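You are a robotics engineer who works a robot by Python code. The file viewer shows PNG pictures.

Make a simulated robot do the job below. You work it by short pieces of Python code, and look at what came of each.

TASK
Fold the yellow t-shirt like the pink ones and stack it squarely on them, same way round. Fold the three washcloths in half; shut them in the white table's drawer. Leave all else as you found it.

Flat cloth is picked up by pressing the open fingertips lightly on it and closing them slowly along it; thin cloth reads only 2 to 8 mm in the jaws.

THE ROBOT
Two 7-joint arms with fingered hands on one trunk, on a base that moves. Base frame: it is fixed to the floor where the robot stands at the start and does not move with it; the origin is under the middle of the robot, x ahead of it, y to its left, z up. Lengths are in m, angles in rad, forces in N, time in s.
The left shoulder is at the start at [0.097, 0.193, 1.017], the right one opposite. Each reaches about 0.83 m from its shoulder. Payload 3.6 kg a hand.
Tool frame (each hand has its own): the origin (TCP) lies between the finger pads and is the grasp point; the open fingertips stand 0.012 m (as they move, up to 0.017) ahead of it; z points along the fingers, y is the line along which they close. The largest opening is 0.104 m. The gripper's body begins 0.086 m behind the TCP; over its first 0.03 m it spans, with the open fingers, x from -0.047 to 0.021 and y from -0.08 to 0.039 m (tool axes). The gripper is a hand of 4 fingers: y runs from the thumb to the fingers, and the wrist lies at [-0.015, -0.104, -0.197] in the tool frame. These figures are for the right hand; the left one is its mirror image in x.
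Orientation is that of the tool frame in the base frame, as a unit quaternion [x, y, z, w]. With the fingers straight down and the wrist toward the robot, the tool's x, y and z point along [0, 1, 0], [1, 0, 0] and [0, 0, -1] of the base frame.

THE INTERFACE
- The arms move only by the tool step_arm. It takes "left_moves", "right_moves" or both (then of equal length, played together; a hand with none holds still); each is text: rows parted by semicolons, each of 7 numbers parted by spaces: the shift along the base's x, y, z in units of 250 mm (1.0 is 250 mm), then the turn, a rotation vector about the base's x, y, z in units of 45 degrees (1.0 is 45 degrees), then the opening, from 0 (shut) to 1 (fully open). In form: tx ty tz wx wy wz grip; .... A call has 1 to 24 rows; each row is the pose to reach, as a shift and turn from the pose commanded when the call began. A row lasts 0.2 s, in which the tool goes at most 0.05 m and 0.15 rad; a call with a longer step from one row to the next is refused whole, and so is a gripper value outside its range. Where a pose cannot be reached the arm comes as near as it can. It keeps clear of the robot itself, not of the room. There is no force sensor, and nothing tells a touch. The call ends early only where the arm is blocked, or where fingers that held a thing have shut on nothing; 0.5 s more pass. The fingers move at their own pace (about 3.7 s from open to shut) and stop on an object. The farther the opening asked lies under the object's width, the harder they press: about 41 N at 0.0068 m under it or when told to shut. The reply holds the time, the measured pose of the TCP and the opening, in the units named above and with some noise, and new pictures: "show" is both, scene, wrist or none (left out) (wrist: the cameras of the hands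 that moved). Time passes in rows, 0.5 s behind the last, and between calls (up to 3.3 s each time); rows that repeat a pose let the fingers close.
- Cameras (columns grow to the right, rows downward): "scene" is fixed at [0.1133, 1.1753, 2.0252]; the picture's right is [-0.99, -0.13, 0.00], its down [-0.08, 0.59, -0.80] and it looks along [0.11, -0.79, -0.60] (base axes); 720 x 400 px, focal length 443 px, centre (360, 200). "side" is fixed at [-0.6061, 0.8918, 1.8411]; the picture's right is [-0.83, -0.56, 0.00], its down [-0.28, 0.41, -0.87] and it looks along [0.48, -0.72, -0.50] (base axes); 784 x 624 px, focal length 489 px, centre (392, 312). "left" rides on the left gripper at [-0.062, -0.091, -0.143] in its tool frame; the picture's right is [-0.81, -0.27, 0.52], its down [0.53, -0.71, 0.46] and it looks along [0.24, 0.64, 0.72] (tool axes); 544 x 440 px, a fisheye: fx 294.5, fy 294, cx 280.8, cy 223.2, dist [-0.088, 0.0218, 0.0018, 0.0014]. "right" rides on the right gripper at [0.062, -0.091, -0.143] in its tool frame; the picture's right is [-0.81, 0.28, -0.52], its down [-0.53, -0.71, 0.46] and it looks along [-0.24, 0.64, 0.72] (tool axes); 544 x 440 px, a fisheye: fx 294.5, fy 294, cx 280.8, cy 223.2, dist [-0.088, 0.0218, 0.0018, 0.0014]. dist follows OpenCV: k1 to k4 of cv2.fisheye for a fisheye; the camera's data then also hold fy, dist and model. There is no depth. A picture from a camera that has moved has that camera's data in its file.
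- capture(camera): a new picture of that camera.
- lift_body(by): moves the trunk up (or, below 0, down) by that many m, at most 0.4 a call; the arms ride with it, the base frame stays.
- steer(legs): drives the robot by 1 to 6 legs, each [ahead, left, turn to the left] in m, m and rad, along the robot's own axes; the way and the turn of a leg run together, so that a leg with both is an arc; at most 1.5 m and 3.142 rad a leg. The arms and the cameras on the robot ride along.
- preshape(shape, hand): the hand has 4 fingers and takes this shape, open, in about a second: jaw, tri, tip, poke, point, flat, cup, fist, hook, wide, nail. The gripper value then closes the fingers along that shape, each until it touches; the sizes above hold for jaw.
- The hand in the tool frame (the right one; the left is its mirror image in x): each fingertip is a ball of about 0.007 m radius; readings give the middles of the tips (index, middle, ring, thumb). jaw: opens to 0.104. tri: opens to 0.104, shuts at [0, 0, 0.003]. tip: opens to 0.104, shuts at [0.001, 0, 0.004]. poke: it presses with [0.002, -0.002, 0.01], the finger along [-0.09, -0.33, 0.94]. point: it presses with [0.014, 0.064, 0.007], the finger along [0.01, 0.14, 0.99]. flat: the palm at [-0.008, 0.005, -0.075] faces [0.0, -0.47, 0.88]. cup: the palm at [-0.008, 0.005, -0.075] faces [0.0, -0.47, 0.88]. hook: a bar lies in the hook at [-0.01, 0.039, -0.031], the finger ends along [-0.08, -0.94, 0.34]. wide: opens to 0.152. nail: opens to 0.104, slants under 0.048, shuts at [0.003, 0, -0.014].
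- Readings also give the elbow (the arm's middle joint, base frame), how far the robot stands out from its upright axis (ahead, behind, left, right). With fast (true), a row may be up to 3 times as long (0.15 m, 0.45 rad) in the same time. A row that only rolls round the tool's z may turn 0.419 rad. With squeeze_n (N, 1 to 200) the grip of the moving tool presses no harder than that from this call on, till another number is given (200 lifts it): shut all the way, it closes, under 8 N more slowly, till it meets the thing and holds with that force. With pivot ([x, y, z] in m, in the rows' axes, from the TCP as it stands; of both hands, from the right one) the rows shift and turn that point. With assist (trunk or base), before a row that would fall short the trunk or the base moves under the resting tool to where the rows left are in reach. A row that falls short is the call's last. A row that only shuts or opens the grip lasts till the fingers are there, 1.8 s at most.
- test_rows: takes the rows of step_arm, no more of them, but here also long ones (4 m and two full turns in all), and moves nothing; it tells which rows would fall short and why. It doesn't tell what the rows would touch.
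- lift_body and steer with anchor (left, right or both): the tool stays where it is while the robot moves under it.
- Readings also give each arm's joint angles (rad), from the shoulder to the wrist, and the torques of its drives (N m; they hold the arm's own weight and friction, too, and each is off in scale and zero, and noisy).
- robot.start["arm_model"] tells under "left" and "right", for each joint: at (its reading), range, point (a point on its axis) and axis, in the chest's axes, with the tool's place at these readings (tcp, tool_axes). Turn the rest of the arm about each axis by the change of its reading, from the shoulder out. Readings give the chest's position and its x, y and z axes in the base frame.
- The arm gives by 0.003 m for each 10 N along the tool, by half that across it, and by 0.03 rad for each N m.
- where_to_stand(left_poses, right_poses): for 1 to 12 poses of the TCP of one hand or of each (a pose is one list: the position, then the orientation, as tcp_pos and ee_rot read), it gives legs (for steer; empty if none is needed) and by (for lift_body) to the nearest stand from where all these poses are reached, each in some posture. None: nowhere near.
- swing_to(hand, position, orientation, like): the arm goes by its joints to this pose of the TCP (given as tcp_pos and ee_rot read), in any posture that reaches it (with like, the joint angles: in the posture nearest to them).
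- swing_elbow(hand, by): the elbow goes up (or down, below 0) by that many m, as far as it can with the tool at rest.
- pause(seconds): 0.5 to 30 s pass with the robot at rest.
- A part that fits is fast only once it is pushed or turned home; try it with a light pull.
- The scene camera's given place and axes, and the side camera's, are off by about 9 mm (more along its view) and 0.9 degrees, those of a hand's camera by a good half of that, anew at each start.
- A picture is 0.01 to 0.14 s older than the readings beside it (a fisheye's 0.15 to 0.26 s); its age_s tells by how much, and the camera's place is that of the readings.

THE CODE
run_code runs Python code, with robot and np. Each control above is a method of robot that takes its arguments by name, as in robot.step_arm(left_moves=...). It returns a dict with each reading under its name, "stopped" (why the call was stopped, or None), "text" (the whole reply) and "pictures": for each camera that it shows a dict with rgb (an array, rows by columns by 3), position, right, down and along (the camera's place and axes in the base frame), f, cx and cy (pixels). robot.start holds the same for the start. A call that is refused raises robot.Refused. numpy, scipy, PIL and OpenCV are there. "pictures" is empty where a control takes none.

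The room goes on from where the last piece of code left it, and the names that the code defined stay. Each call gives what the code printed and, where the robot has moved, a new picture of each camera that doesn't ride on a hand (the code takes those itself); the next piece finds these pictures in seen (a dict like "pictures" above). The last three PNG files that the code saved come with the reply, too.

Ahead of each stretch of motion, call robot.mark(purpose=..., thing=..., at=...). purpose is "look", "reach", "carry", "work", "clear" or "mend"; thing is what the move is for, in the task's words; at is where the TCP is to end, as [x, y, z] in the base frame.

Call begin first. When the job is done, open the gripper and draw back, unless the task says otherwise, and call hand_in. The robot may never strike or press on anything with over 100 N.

Request:
begin()

```text
The code runs in /workdir/runs/start0.
time: 0.0
left_tcp_pos: [0.3345, 0.4996, 0.9419]
left_ee_rot: [0.706, 0.708, -0.001, 0.001]
left_gripper_width: 0.1037
left_shape: jaw
left_fingertips: [[-0.0056, 0.0579, 0.003], [0.0114, 0.0591, 0.0036], [0.0276, 0.0601, 0.0003], [-0.0003, -0.0592, 0.0019]]
left_joint angles: [-0.143, 1.126, 1.548, 2.019, 1.562, -1.686, 0.009]
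left_joint torques: [1.53, 7.85, 6.92, 0.55, 0.02, 0.47, -0.01]
left_elbow: [0.0209, 0.487, 0.94]
right_tcp_pos: [0.4204, 0.0008, 0.9731]
right_ee_rot: [0.708, 0.706, 0.0, -0.001]
right_gripper_width: 0.1037
right_shape: jaw
right_fingertips: [[0.0058, 0.0582, 0.0025], [-0.0117, 0.0592, 0.0039], [-0.0285, 0.0589, 0.0008], [-0.0002, -0.0592, 0.0016]]
right_joint angles: [2.688, 0.443, -1.435, 2.213, -1.662, 1.712, -1.386]
right_joint torques: [7.45, 0.75, 4.97, -3.53, -0.44, 0.08, 0.16]
right_elbow: [0.358, -0.3, 1.154]
trunk travel left (down, up): [-0.244, 0.292]
robot x, y, heading: [0.001, -0.0003, -0.003]
stands out: [0.5, 0.29, 0.57, 0.36]
chest position: [0.0813, 0.0, 1.0289]
chest axes: [[0.7981, 0.0, -0.6025], [0.0, 1.0, 0.0], [0.6025, 0.0, 0.7981]]
at 0 s; pictures: scene, side
```

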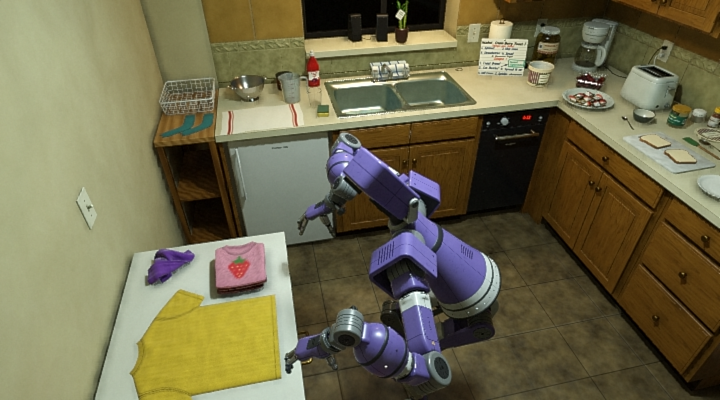

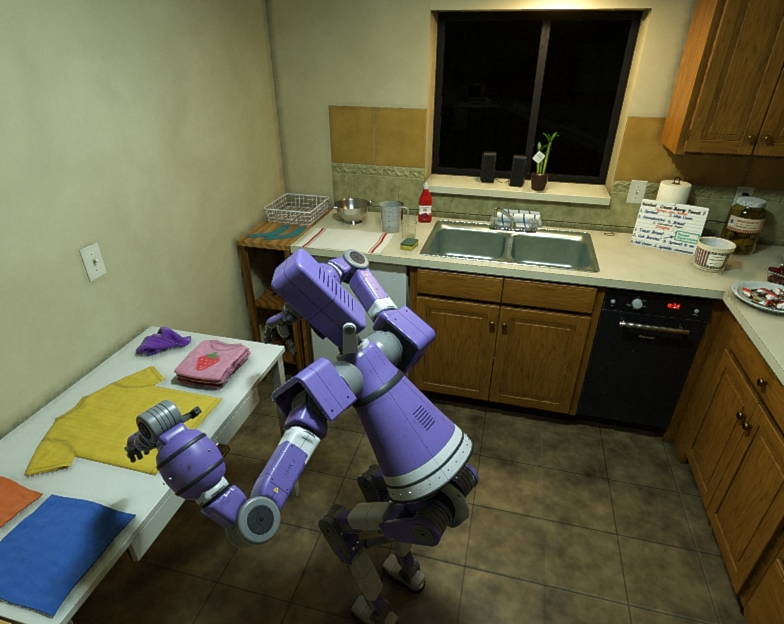

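```python
from PIL import Image
import cv2, json
print(robot.start.keys())
print(robot.start['arm_model'])
P={}
for c in ['scene','side','left','right']:
    r=robot.capture(camera=c)
    P[c]=r['pictures'][c]
    print(c,{k:v for k,v in P[c].items() if k!='rgb'})
    Image.fromarray(P[c]['rgb']).save(f'{c}0.png')
def up(img,box,s,name):
    im=Image.fromarray(img).crop(box); im=im.resize((int(im.width*s),int(im.height*s)),Image.LANCZOS); im.save(name)
up(P['scene']['rgb'],(80,210,360,400),4,'a.png')
up(P['left']['rgb'],(0,0,544,440),2,'b.png')
up(P['right']['rgb'],(0,0,544,440),2,'c.png')
```

```text
dict_keys(['stopped', 'text', 'time', 'left_tcp_pos', 'left_ee_rot', 'left_gripper_width', 'left_shape', 'left_fingertips', 'left_joint angles', 'left_joint torques', 'left_elbow', 'right_tcp_pos', 'right_ee_rot', 'right_gripper_width', 'right_shape', 'right_fingertips', 'right_joint angles', 'right_joint torques', 'right_elbow', 'trunk travel left (down, up)', 'robot x, y, heading', 'stands out', 'chest position', 'chest axes', 'pictures', 'arm_model'])
{'left': {'at': [-0.14242, 1.12626, 1.54828, 2.01865, 1.56259, -1.68616, 0.00873], 'range': [[-1.15192, 2.96706], [-0.40143, 2.56563], [-2.56563, 2.56563], [0.03491, 2.51327], [-2.86234, 2.86234], [-2.00713, 2.00713], [-3.00197, 3.00197]], 'point': [[0.02, 0.1246, 0.0], [0.02, 0.1926, 0.0], [0.0143, 0.2771, -0.0398], [0.0053, 0.4868, -0.1069], [0.0206, 0.5157, -0.0159], [0.0523, 0.515, 0.1774], [0.1052, 0.515, 0.1623]], 'axis': [[0.0, -1.0, 0.0], [0.9899, 0.0, -0.1419], [0.061, -0.9028, 0.4257], [0.9868, -0.0097, -0.162], [-0.1619, 0.0033, -0.9868], [-0.0021, -1.0, -0.0031], [-0.9616, 0.0011, 0.2745]], 'slides': [False, False, False, False, False, False, False], 'tcp': [0.2545, 0.4996, 0.083], 'tool_axes': [[-0.0004, 1.0,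 -0.0054], [0.7979, 0.0035, 0.6027], [0.6028, -0.0041, -0.7979]]}, 'right': {'at': [2.68798, 0.44366, -1.43449, 2.21378, -1.66068, 1.71269, -1.38614], 'range': [[-1.15192, 2.96706], [-0.40143, 2.56563], [-2.56563, 2.56563], [0.03491, 2.51327], [-2.86234, 2.86234], [-2.00713, 2.00713], [-3.00197, 3.00197]], 'point': [[0.02, -0.1246, 0.0], [0.02, -0.1926, 0.0], [0.057, -0.2328, 0.076], [0.1454, -0.3004, 0.2662], [0.1386, -0.2051, 0.2806], [0.1022, -0.0144, 0.2545], [0.155, -0.0144, 0.2393]], 'axis': [[0.0, -1.0, 0.0], [0.8989, 0.0, -0.4382], [0.3958, -0.4292, 0.8119], [-0.9161, -0.1227, 0.3817], [-0.1859, 0.9735, -0.1333], [-0.2715, -0.1813, -0.9452], [0.9611, 0.0005, -0.2762]], 'slides': [False, False, False, False, False, False, False], 'tcp': [0.3042, 0.0008, 0.1597], 'tool_axes': [[0.0001, 1.0, 0.0023], [0.799, -0.0015, 0.6013], [0.6013, 0.0018, -0.799]]}}
scene {'position': array([0.1133, 1.1753, 2.0252]), 'right': array([-0.9911, -0.1329,  0.    ]), 'down': array([-0.0794,  0.5921, -0.8019]), 'along': array([ 0.1065, -0.7948, -0.5974]), 'f': 443.1, 'cx': 360.0, 'cy': 200.0, 'age_s': 0.091}
side {'position': array([-0.6061,  0.8918,  1.8411]), 'right': array([-0.829 , -0.5593,  0.    ]), 'down': array([-0.2793,  0.4139, -0.8664]), 'along': array([ 0.4846, -0.7182, -0.4993]), 'f': 489.1, 'cx': 392.0, 'cy': 312.0, 'age_s': 0.084}
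left {'position': array([0.2433, 0.4375, 1.0856]), 'right': array([-0.2729, -0.8138, -0.5132]), 'down': array([-0.7143,  0.5287, -0.4586]), 'along': array([ 0.6444,  0.2414, -0.7256]), 'f': 294.5, 'cx': 280.8, 'cy': 223.2, 'fy': 294.0, 'dist': array([-0.088 ,  0.0218,  0.0018,  0.0014]), 'model': 'fisheye', 'age_s': 0.23}
right {'position': array([0.3292, 0.0627, 1.1164]), 'right': array([ 0.2735, -0.8115,  0.5164]), 'down': array([-0.7153, -0.5305, -0.4548]), 'along': array([ 0.643 , -0.245 , -0.7257]), 'f': 294.5, 'cx': 280.8, 'cy': 223.2, 'fy': 294.0, 'dist': array([-0.088 ,  0.0218,  0.0018,  0.0014]), 'model': 'fisheye', 'age_s': 0.183}
at 0 s; pictures: a.png, b.png, c.png
```

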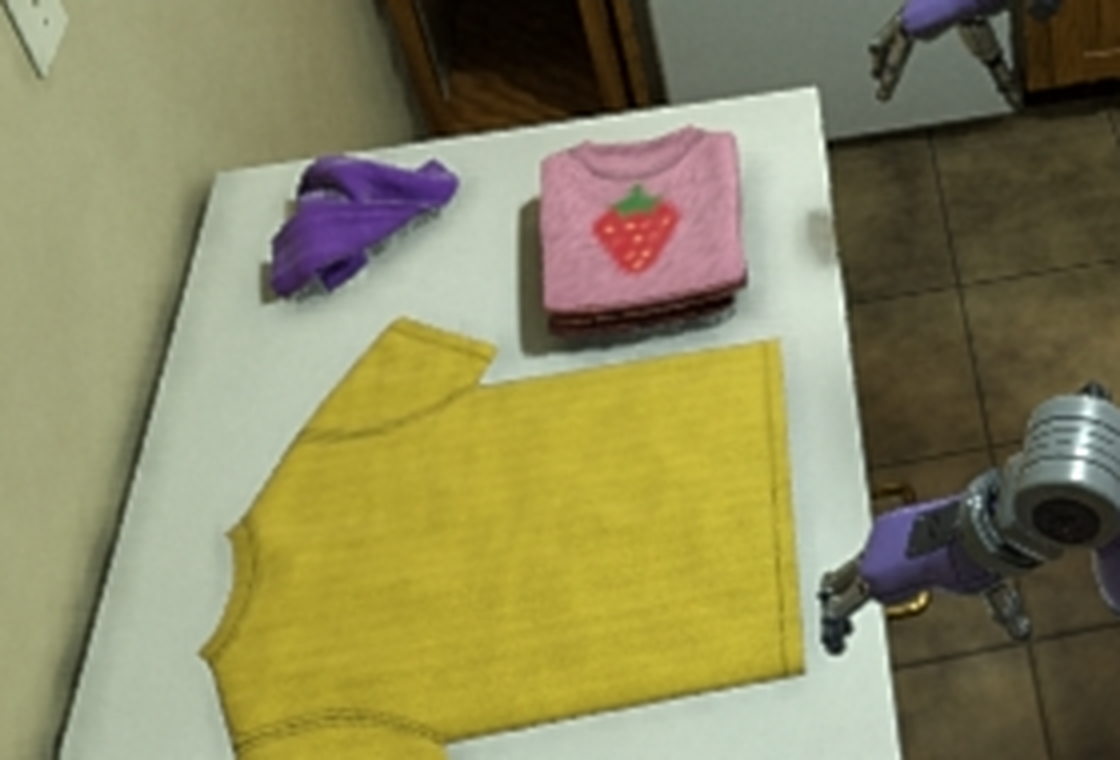

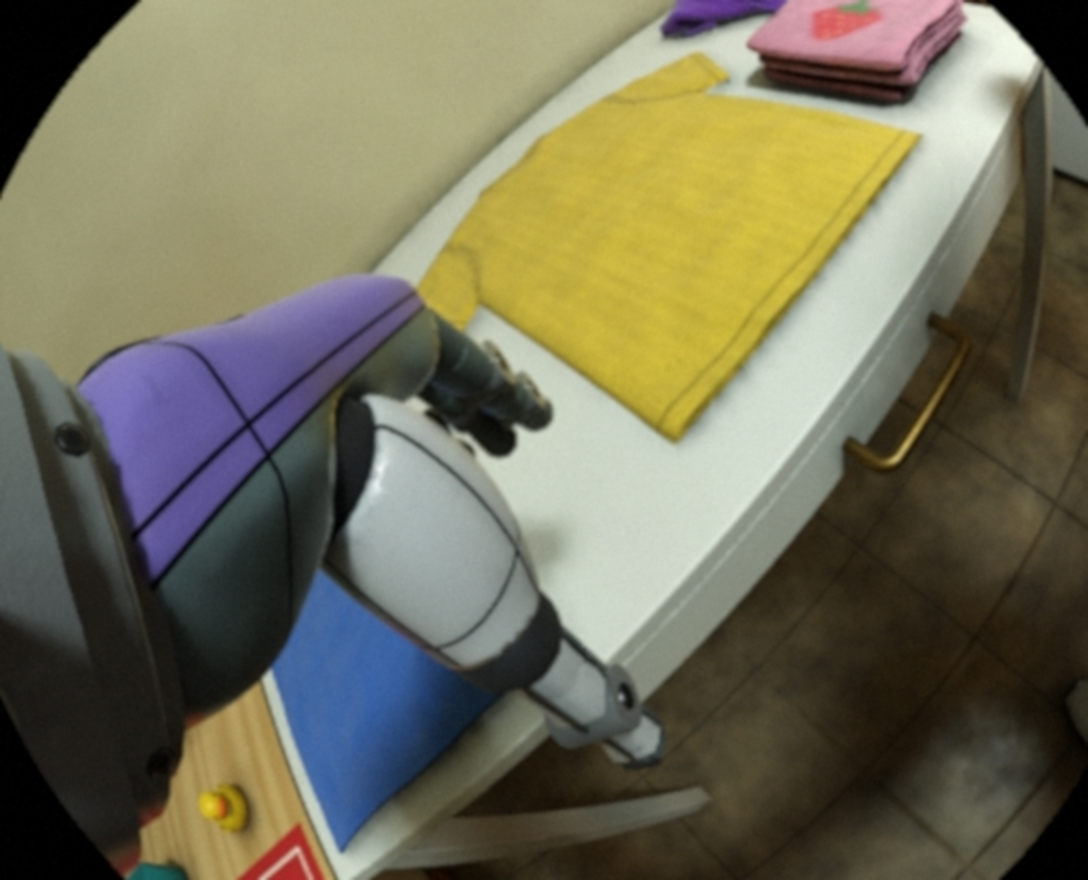

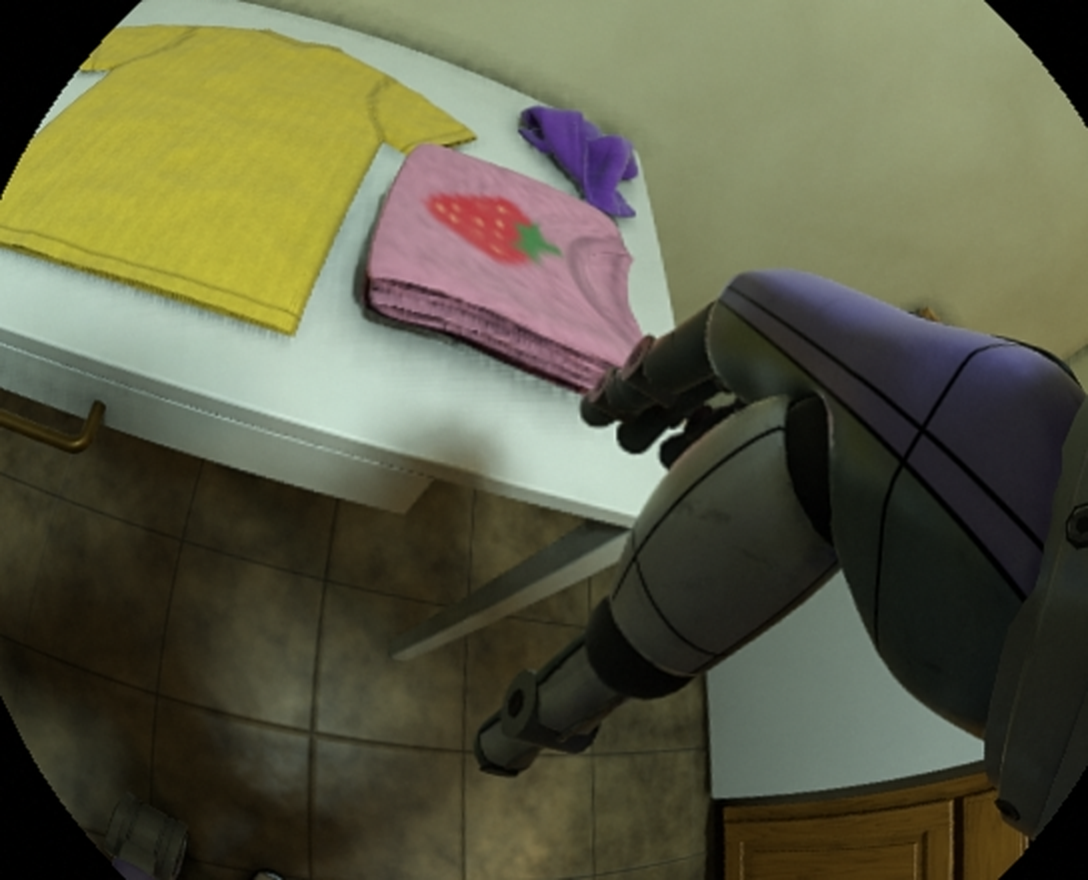

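```python
def ray(p,u,v):
    if p.get('model')=='fisheye':
        K=np.array([[p['f'],0,p['cx']],[0,p['fy'],p['cy']],[0,0,1.]])
        xd=(u-p['cx'])/p['f']; yd=(v-p['cy'])/p['fy']
        td=np.hypot(xd,yd); t=td; k=p['dist']
        for _ in range(30):
            f=t*(1+k[0]*t**2+k[1]*t**4+k[2]*t**6+k[3]*t**8)-td
            df=1+3*k[0]*t**2+5*k[1]*t**4+7*k[2]*t**6+9*k[3]*t**8
            t-=f/df
        s=np.sin(t)/max(td,1e-9)
        d=p['right']*xd*s+p['down']*yd*s+p['along']*np.cos(t)
    else:
        d=p['right']*(u-p['cx'])/p['f']+p['down']*(v-p['cy'])/p['f']+p['along']
    return np.array(p['position']),d/np.linalg.norm(d)
def proj(p,X):
    X=np.asarray(X,float); d=X-p['position']
    x=d@p['right'];y=d@p['down'];z=d@p['along']
    if p.get('model')=='fisheye':
        r=np.hypot(x,y); t=np.arctan2(r,z);k=p['dist']
        td=t*(1+k[0]*t**2+k[1]*t**4+k[2]*t**6+k[3]*t**8)
        s=td/np.maximum(r,1e-9)
        return np.stack([p['cx']+p['f']*x*s,p['cy']+p['fy']*y*s],-1)
    return np.stack([p['cx']+p['f']*x/z,p['cy']+p['f']*y/z],-1)
def onz(p,u,v,z):
    o,d=ray(p,u,v); return o+d*(z-o[2])/d[2]
def tri(obs):
    A=np.zeros((3,3));b=np.zeros(3);R=[]
    for p,u,v in obs:
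        o,d=ray(p,u,v);M=np.eye(3)-np.outer(d,d);A+=M;b+=M@o;R.append((o,M))
    X=np.linalg.solve(A,b)
    return X,[round(float(np.linalg.norm(M@(X-o))),4) for o,M in R]
np.set_printoptions(precision=4,suppress=True)
S,D,L,Rr=P['scene'],P['side'],P['left'],P['right']
up(D['rgb'],(0,310,320,624),3.5,'a.png')
print('hem right',tri([(S,80+778/4,210+340/4),(L,921/2,135/2),(Rr,294/2,335/2),(D,221,398)]))
print('hem right LR',tri([(L,921/2,135/2),(Rr,294/2,335/2)]))
print('hem left',tri([(S,80+804/4,210+674/4),(L,677/2,441/2)]))
print('sleeve r',tri([(S,80+402/4,210+317/4),(L,697/2,53/2),(Rr,476/2,137/2)]))
print('handle r',tri([(L,935/2,320/2),(Rr,98/2,405/2)]))
```

```text
hem right (array([0.5563, 0.1612, 0.8063]), [0.0029, 0.0095, 0.0018, 0.0134])
hem right LR (array([0.5515, 0.1572, 0.8153]), [0.0007, 0.0007])
hem left (array([0.4496, 0.4642, 0.7984]), [0.0017, 0.0017])
sleeve r (array([0.9006, 0.1825, 0.8158]), [0.0028, 0.0018, 0.0033])
handle r (array([0.4465, 0.2612, 0.7583]), [0.0017, 0.0017])
at 0 s; pictures: a.png
```

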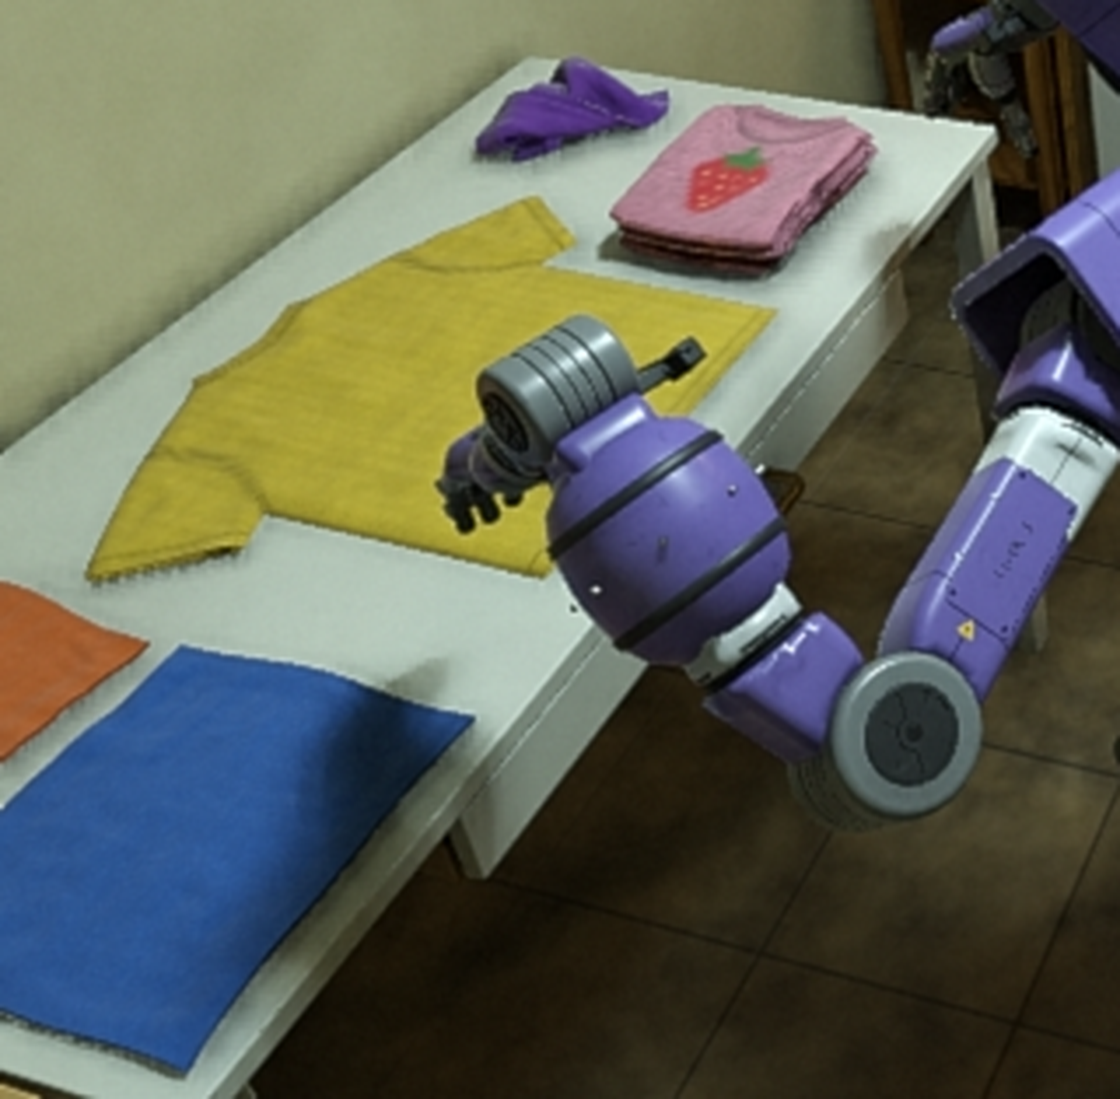

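```python
def avg(c,n=6):
    ps=[robot.capture(camera=c)['pictures'][c] for _ in range(n)]
    p=dict(ps[-1]); p['rgb']=np.mean([q['rgb'].astype(float) for q in ps],0).round().astype(np.uint8); return p
P0={c:avg(c) for c in ['scene','side','left','right']}
S,D,L,Rr=P0['scene'],P0['side'],P0['left'],P0['right']
def top(p,z,x0=0.1,x1=1.3,y0=-0.3,y1=1.3,res=0.0015,grid=True):
    xs=np.arange(x1,x0,-res); ys=np.arange(y1,y0,-res)
    Y,X=np.meshgrid(ys,xs)
    W=np.stack([X,Y,np.full_like(X,z)],-1)
    uv=proj(p,W).astype(np.float32)
    im=cv2.remap(p['rgb'],uv[...,0],uv[...,1],cv2.INTER_CUBIC)
    if grid:
        for x in np.arange(np.ceil(x0*10)/10,x1,0.1):
            r=int((x1-x)/res); cv2.line(im,(0,r),(im.shape[1],r),(255,255,255),1); cv2.putText(im,f'{x:.1f}',(2,r-2),0,0.45,(255,0,0),1)
        for y in np.arange(np.ceil(y0*10)/10,y1,0.1):
            c=int((y1-y)/res); cv2.line(im,(c,0),(c,im.shape[0]),(255,255,255),1); cv2.putText(im,f'{y:.1f}',(c+2,12),0,0.45,(255,0,0),1)
    return im
Image.fromarray(top(S,0.805)).save('a.png');Image.fromarray(top(D,0.805)).save('b.png');Image.fromarray(top(L,0.805)).save('c.png')
print(robot.pause.__doc__)
```

```text
None
at 0 s; pictures: a.png, b.png, c.png
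```

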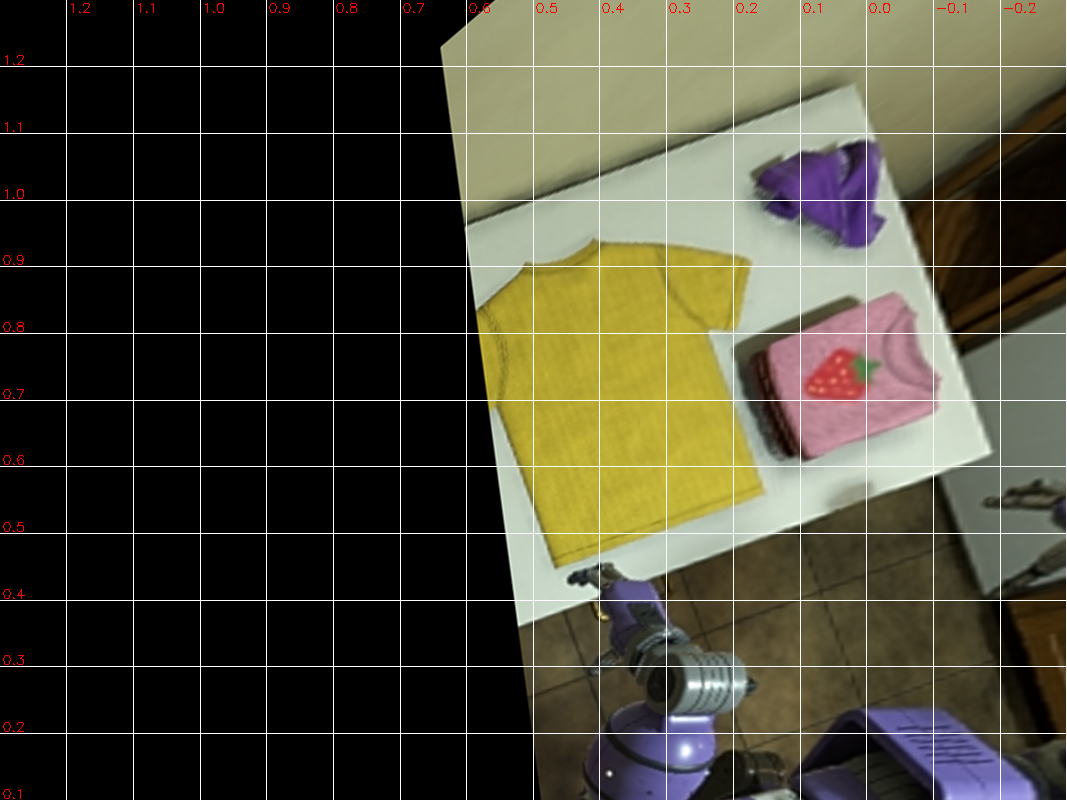

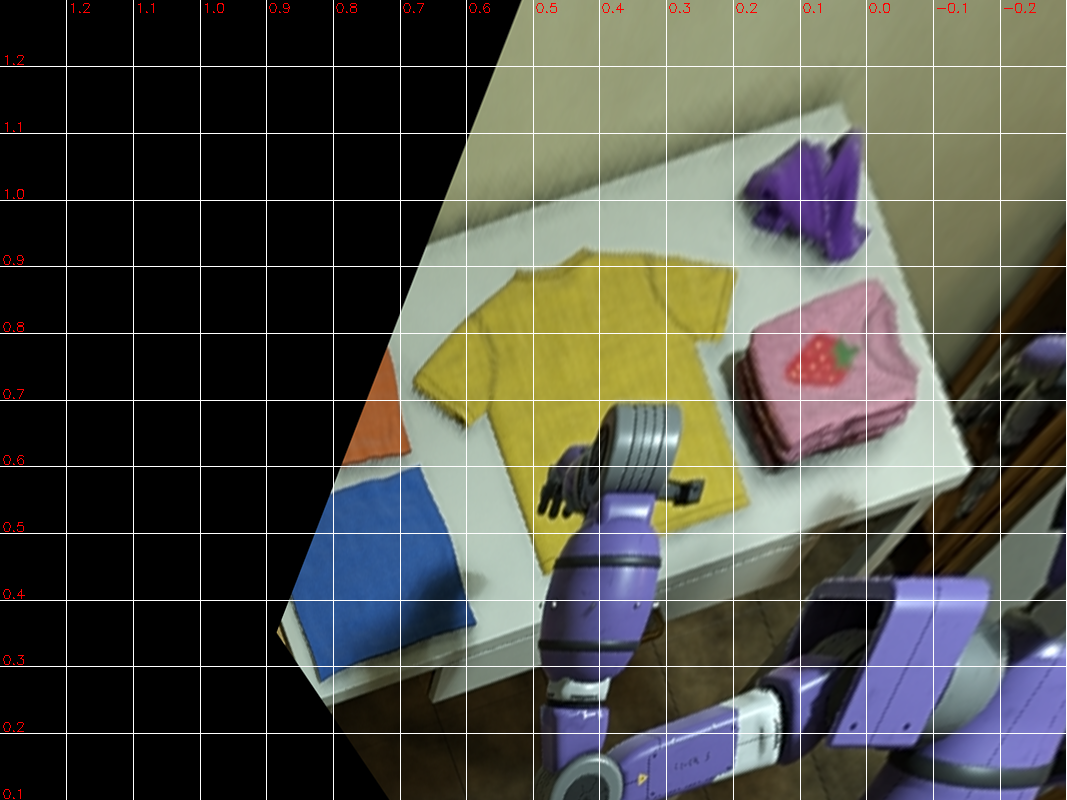

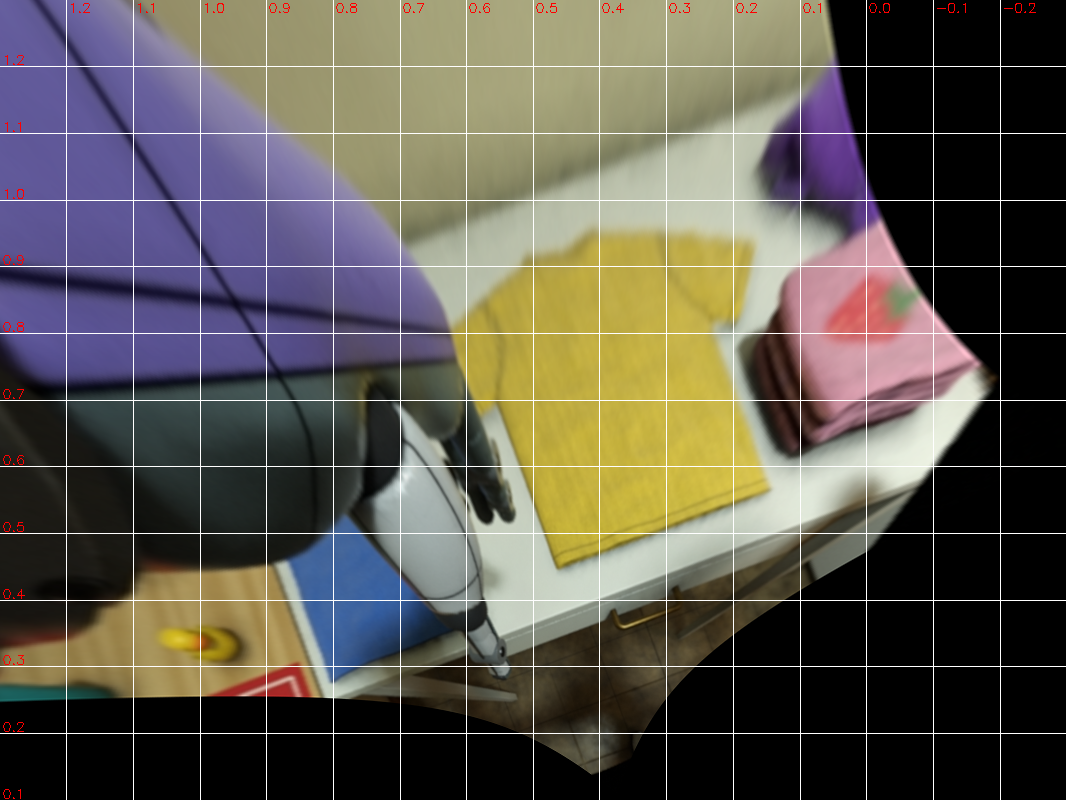

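```python
up(Rr['rgb'],(160,30,350,220),6,'a.png')
up(L['rgb'],(320,0,520,100),6,'b.png')
up(D['rgb'],(120,315,270,400),8,'c.png')
```

```text
at 0 s; pictures: a.png, b.png, c.png
```

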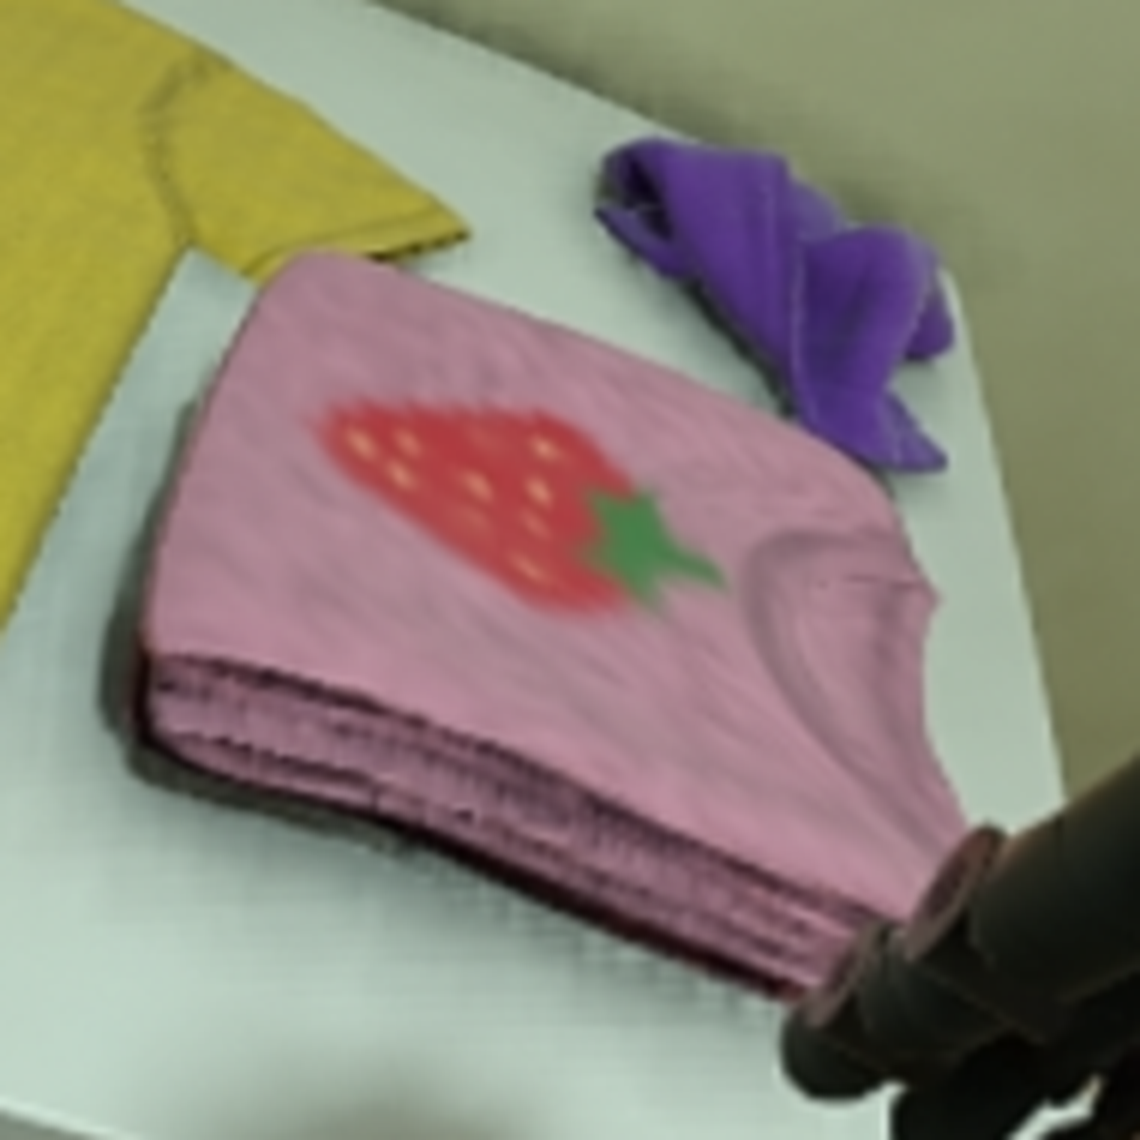

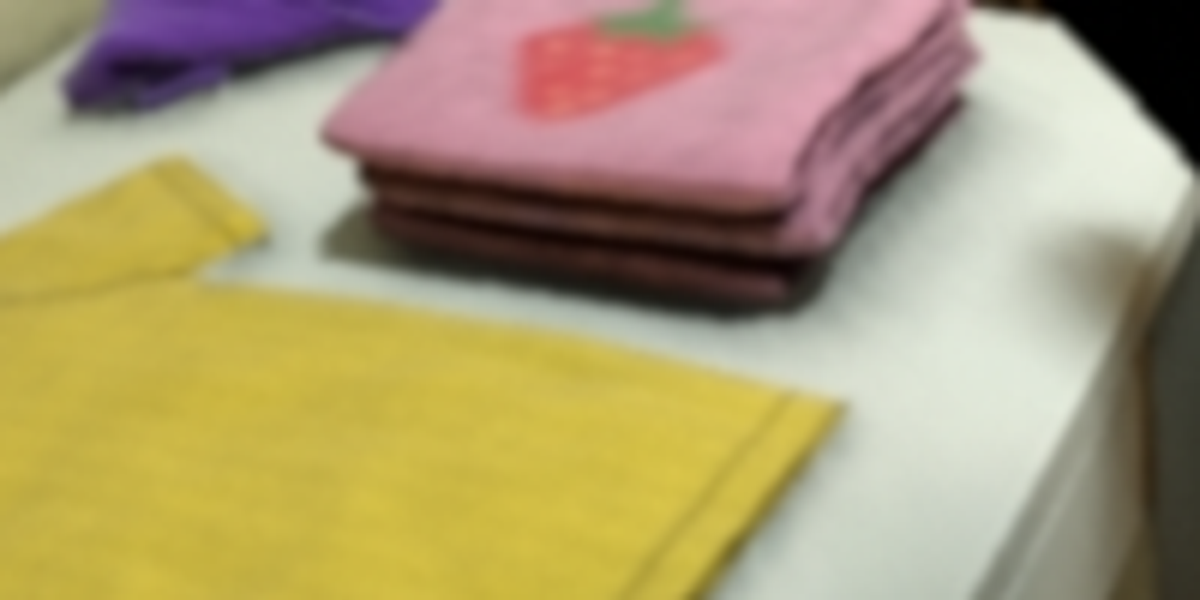

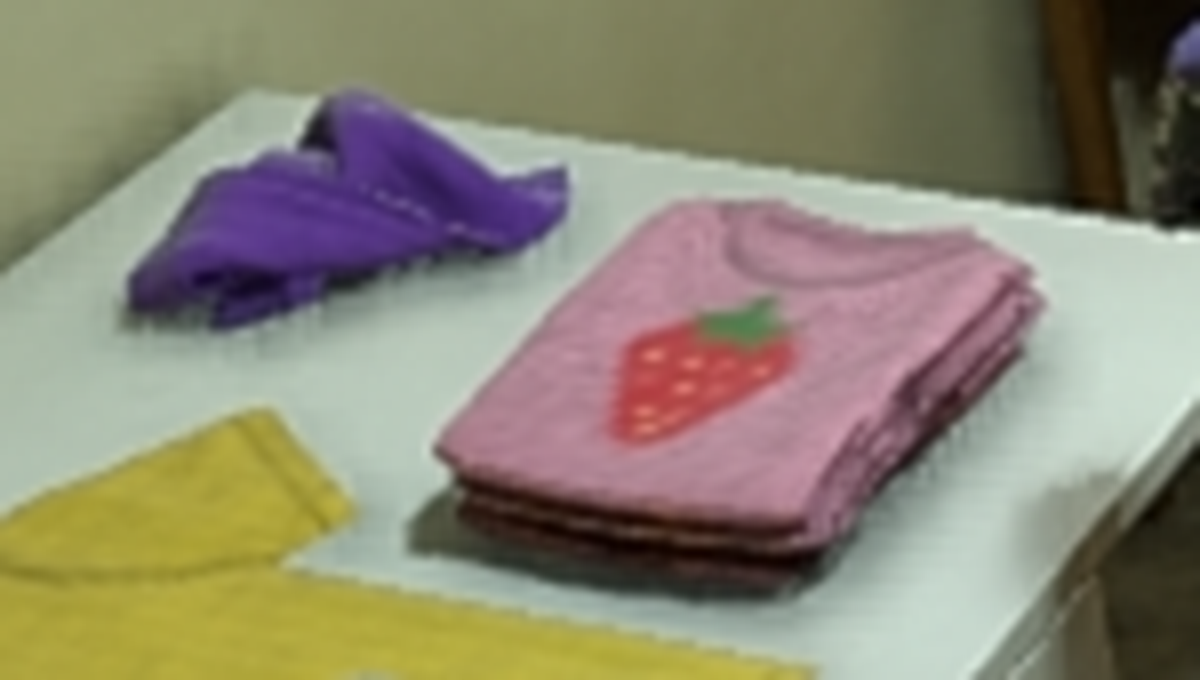

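```python
up(S['rgb'],(100,220,310,400),6,'a.png')
up(L['rgb'],(190,0,544,300),3.5,'b.png')
up(Rr['rgb'],(0,0,350,300),3.5,'c.png')
```

```text
at 0 s; pictures: a.png, b.png, c.png
```

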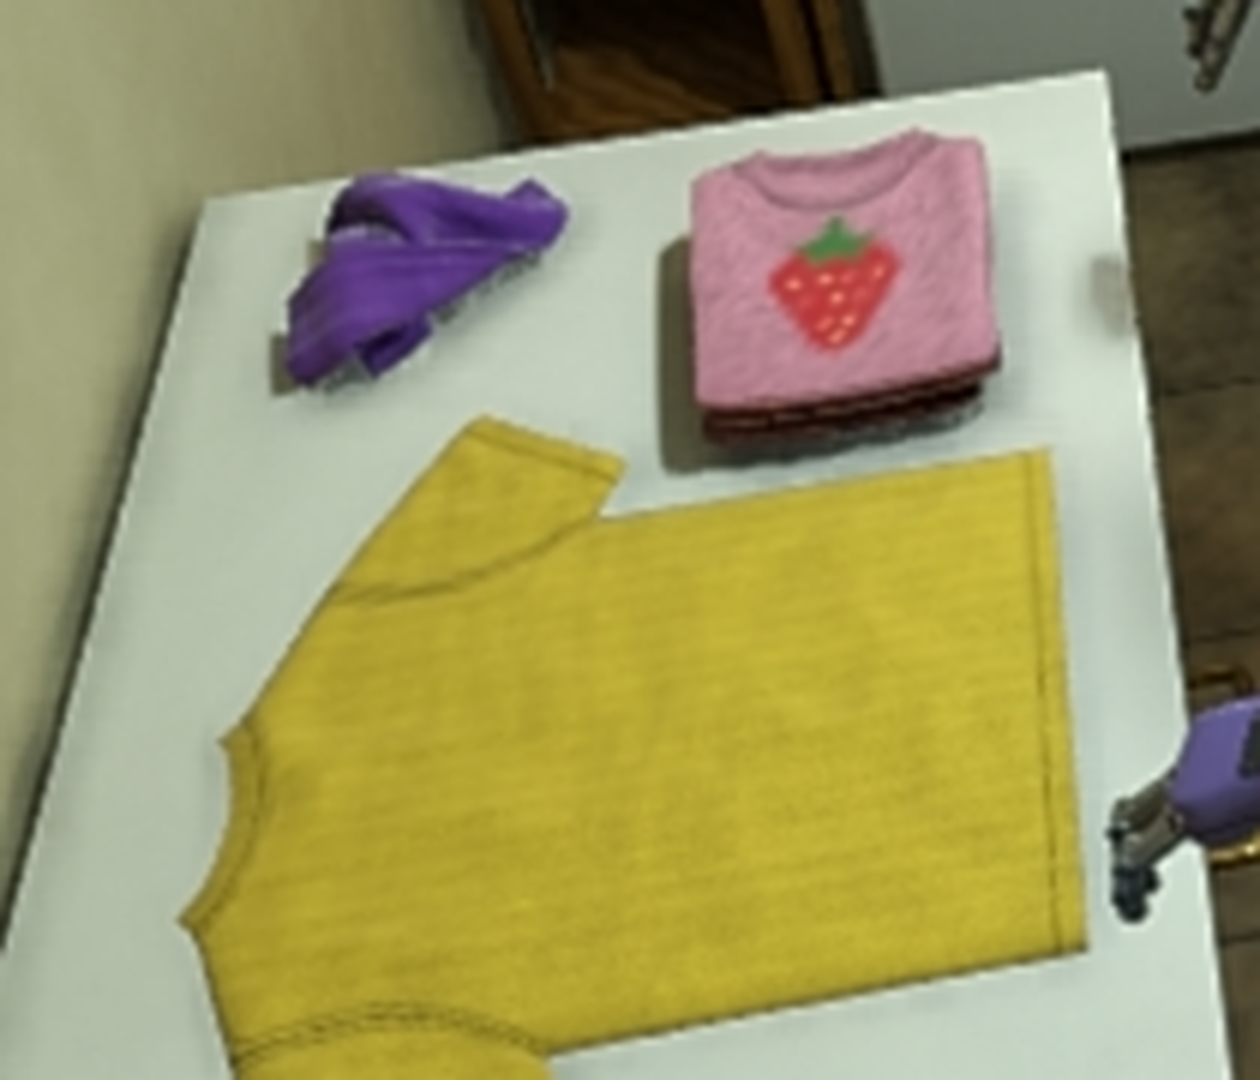

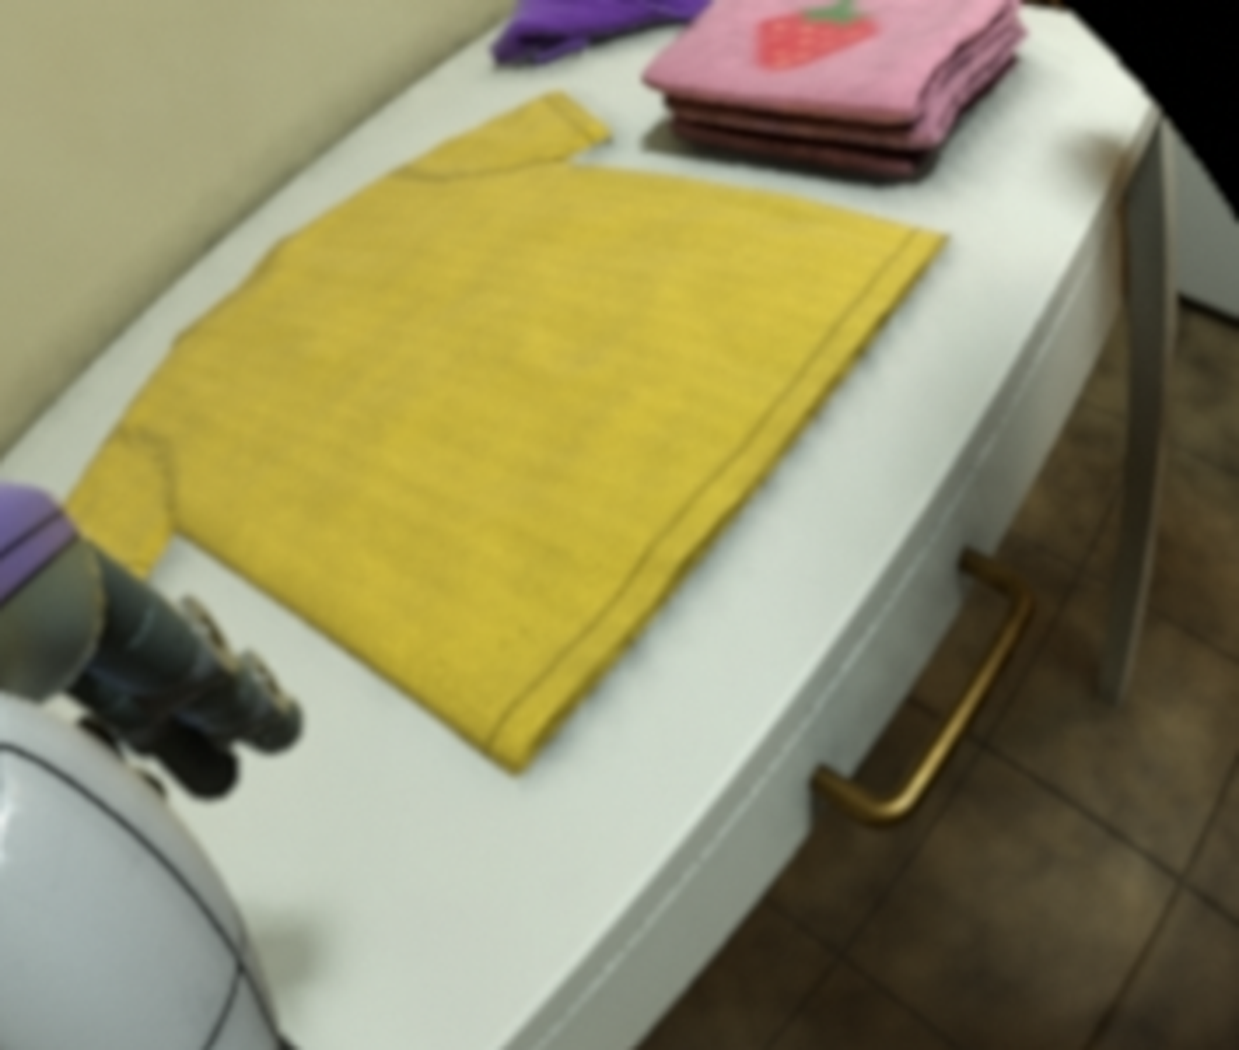

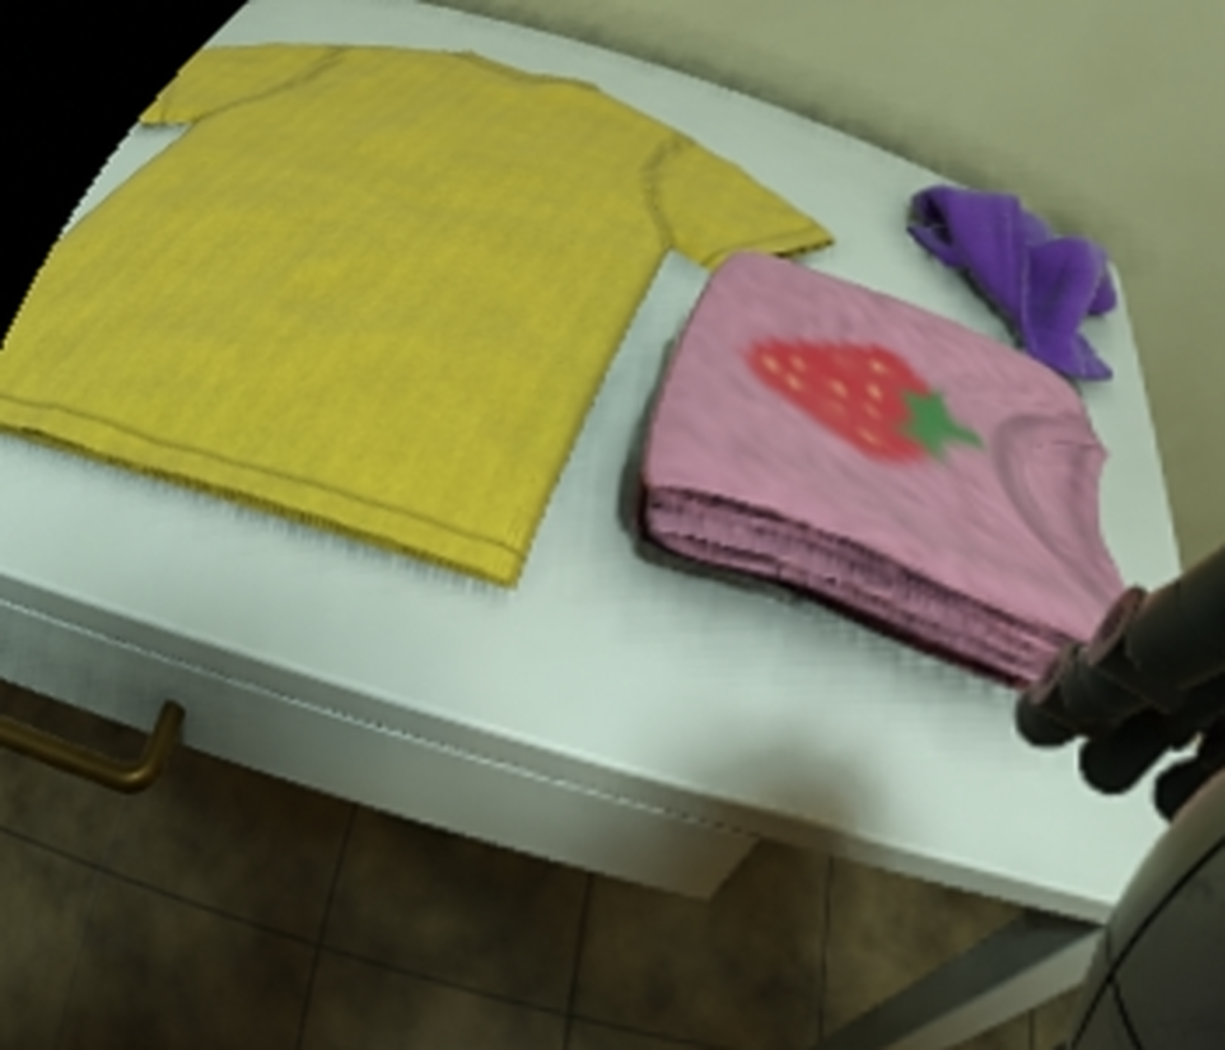

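```python
from scipy.spatial.transform import Rotation as Rot
from scipy.optimize import least_squares
st=robot.start
def s_(U,V):return (100+U/6,220+V/6)
def l_(U,V):return (190+U/3.5,V/3.5)
def r_(U,V):return (U/3.5,V/3.5)
def d_(U,V):return (U/3.5,310+V/3.5)
def d8(U,V):return (120+U/8,315+V/8)
obs={
'hemR':dict(S=s_(1051,448),L=l_(949,235),R=r_(514,585),D=d8(822,667)),
'hemL':dict(S=s_(1087,949),L=l_(519,773)),
'slRo':dict(S=s_(481,416),L=l_(560,91),R=r_(834,241),D=d8(264,406)),
'slRi':dict(S=s_(626,461),L=l_(613,135),D=d8(357,512)),
'pitR':dict(S=s_(597,517),L=l_(566,163),R=r_(669,249),D=d8(281,566)),
'pitL':dict(S=s_(549,1053),L=l_(176,533),R=r_(191,124),D=d_(264,513)),
'colR':dict(S=s_(219,739),L=l_(280,241),R=r_(594,85),D=d_(290,304)),
'colL':dict(S=s_(178,919),L=l_(179,338),R=r_(470,52),D=d_(193,381)),
'tFR':dict(S=s_(1104,71),D=d_(997,126)),
'tBR':dict(S=s_(206,200),D=d8(249,90)),
'stem':dict(S=s_(838,216),R=r_(982,444),D=d8(771,296)),
'berry':dict(S=s_(829,352),R=r_(746,352),D=d8(630,444),L=l_(770,70)),
'blueFL':dict(D=d_(186,1074),L=(342/2,851/2)),
'hR':dict(L=l_(968,560),R=r_(174,712)),
}
cams=dict(S=S,D=D,L=L,R=Rr)
def corr(p,x):
    q=dict(p); Rm=np.stack([p['right'],p['down'],p['along']],1)
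    R2=Rm@Rot.from_rotvec(x[3:6]).as_matrix()
    q['right'],q['down'],q['along']=R2.T; q['position']=p['position']+Rm@x[:3]; return q
def tool2w(r,h,v): return np.array(r[h+'_tcp_pos'])+Rot.from_quat(r[h+'_ee_rot']).apply(v)
for h,p in (('left',L),('right',Rr)):
    print(h,[proj(p,tool2w(st,h,t))*2 for t in st[h+'_fingertips']])
    print(' S',[proj(S,tool2w(st,h,t)) for t in st[h+'_fingertips']])
    print(' D',[proj(D,tool2w(st,h,t)) for t in st[h+'_fingertips']])
names=list(obs)
X0=np.array([tri([(cams[c],*uv) for c,uv in obs[n].items()])[0] for n in names])
flat=['hemR','hemL','slRo','slRi','pitR','pitL','colR','colL']
def res(x):
    r=[];C={c:corr(cams[c],x[6*i:6*i+6]) for i,c in enumerate('SDLR')}
    for i,c in enumerate('SDLR'):
        sp,sr=(0.006,0.009) if c in 'SD' else (0.003,0.005)
        r+=list(x[6*i:6*i+3]/sp)+list(x[6*i+3:6*i+6]/sr)
    X=x[25:].reshape(-1,3)
    for n,Xi in zip(names,X):
        for c,uv in obs[n].items(): r+=list((proj(C[c],Xi)-uv)/0.6)
        if n in flat: r.append((Xi[2]-x[24]-0.004)/0.002)
        if n in('tFR','tBR'): r.append((Xi[2]-x[24])/0.001)
    return np.array(r)
sol=least_squares(res,np.r_[np.zeros(24),0.805,X0.ravel()],loss='soft_l1')
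print(sol.x[:24].reshape(4,6),sol.x[24],sol.cost)
print('sd z',np.sqrt(np.linalg.inv(sol.jac.T@sol.jac)[24,24]))
for n,X in zip(names,sol.x[25:].reshape(-1,3)):print(n,X)
```

```text
left [array([530.2739, 421.1834]), array([494.5937, 444.2168]), array([456.5158, 460.842 ]), array([620.6882, 731.3384])]
 S [array([292.409 , 361.8431]), array([290.4323, 367.4391]), array([288.4208, 372.0768]), array([333.9601, 368.3288])]
 D [array([149.2935, 447.5855]), array([142.7839, 451.8012]), array([136.0828, 454.7807]), array([176.3437, 468.9801])]
right [array([592.0895, 417.3386]), array([627.4589, 442.6254]), array([665.7924, 462.8413]), array([502.5376, 729.8169])]
 S [array([302.6792, 234.5653]), array([303.5881, 231.6934]), array([304.6888, 228.0897]), array([335.0212, 236.1797])]
 D [array([268.1943, 338.0007]), array([271.9858, 335.8731]), array([275.6764, 332.8453]), array([295.7751, 348.2616])]
[[ 0.0011 -0.0021  0.0001  0.0002  0.0024  0.0027]
 [ 0.0008 -0.0015  0.0033  0.0117  0.0018 -0.004 ]
 [-0.0021  0.0022 -0.0007  0.0037 -0.0028  0.0113]
 [ 0.0007  0.0001  0.0019 -0.0036 -0.0005 -0.0072]] 0.8073773062201097 12.903623143438756
sd z 0.0039552218366206045
hemR [0.5511 0.1557 0.812 ]
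hemL [0.4427 0.4662 0.8104]
slRo [0.8994 0.178  0.8137]
slRi [0.7981 0.1997 0.8117]
pitR [0.7966 0.2396 0.8107]
pitL [0.6843 0.5546 0.812 ]
colR [0.9353 0.4091 0.8116]
colL [0.9019 0.5091 0.8095]
tFR [ 0.6127 -0.1874  0.8073]
tBR [1.1678 0.0156 0.8073]
stem [0.7182 0.0346 0.8642]
berry [0.6812 0.1418 0.8615]
blueFL [0.2792 0.8038 0.8097]
hR [0.4489 0.2612 0.7487]
at 0 s; pictures: none, as the robot has not moved
```

```python
CX={'scene':sol.x[0:6],'side':sol.x[6:12],'left':sol.x[12:18],'right':sol.x[18:24]}
ZT=0.807
TH=np.radians(20.0); O=np.array([0.6127,-0.1874,0])
RT=Rot.from_euler('z',TH)
def T2W(p): return O+RT.apply(np.asarray(p,float))
def W2T(p): return RT.inv().apply(np.asarray(p,float)-O)
def cam(c,n=4): 
    return corr(avg(c,n),CX[c])
def topT(p,z=None,a0=-0.15,a1=0.65,b0=-0.05,b1=1.2,res=0.001,grid=0.1,name=None):
    z=ZT+0.004 if z is None else z
    As=np.arange(a1,a0,-res); Bs=np.arange(b1,b0,-res)
    B,A=np.meshgrid(Bs,As)
    W=T2W(np.stack([A,B,np.full_like(A,z)],-1).reshape(-1,3)).reshape(A.shape+(3,))
    uv=(proj(p,W)-0.5).astype(np.float32)
    im=cv2.remap(p['rgb'],uv[...,0],uv[...,1],cv2.INTER_CUBIC)
    if grid:
        ov=im.copy()
        for x in np.arange(np.ceil(a0/grid)*grid,a1,grid):
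            r=int(round((a1-x)/res)); cv2.line(ov,(0,r),(im.shape[1],r),(0,255,255),1); cv2.putText(im,f'{x:.2f}',(2,r-2),0,0.45,(255,0,0),1);cv2.putText(ov,f'{x:.2f}',(2,r-2),0,0.45,(255,0,0),1)
        for y in np.arange(np.ceil(b0/grid)*grid,b1,grid):
            c=int(round((b1-y)/res)); cv2.line(ov,(c,0),(c,im.shape[0]),(0,255,255),1); cv2.putText(im,f'{y:.2f}',(c+2,12),0,0.45,(255,0,0),1);cv2.putText(ov,f'{y:.2f}',(c+2,12),0,0.45,(255,0,0),1)
        im=cv2.addWeighted(im,0.6,ov,0.4,0)
    if name: Image.fromarray(im).save(name)
    return im
Sc,Dc,Lc,Rc=[corr(P0[c],CX[c]) for c in ['scene','side','left','right']]
for n,X in zip(names,sol.x[25:].reshape(-1,3)):print(n,W2T(X))
topT(Dc,name='a.png');topT(Sc,z=0.862,a0=0,a1=0.4,b0=-0.05,b1=0.4,res=0.0005,grid=0.05,name='b.png');topT(Rc,z=0.862,a0=0,a1=0.4,b0=-0.05,b1=0.4,res=0.0005,grid=0.05,name='c.png')
print('robot',W2T([0,0,0]),W2T(st['left_tcp_pos']),W2T(st['right_tcp_pos']))
```

```text
hemR [0.0595 0.3435 0.812 ]
hemL [0.0638 0.6724 0.8104]
slRo [0.3944 0.2453 0.8137]
slRi [0.3066 0.3003 0.8117]
pitR [0.3188 0.3383 0.8107]
pitL [0.3211 0.6728 0.812 ]
colR [0.5071 0.4502 0.8116]
colL [0.51   0.5556 0.8095]
tFR [0.     0.     0.8073]
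tBR [0.591  0.001  0.8073]
stem [0.1751 0.1725 0.8642]
berry [0.177  0.286  0.8615]
blueFL [0.0256 1.0455 0.8097]
hR [-0.0005  0.4775  0.7487]
robot [-0.5117  0.3857  0.    ] [-0.0265  0.7407  0.9419] [-0.1163  0.2426  0.9731]
at 0 s; pictures: a.png, b.png, c.png
```

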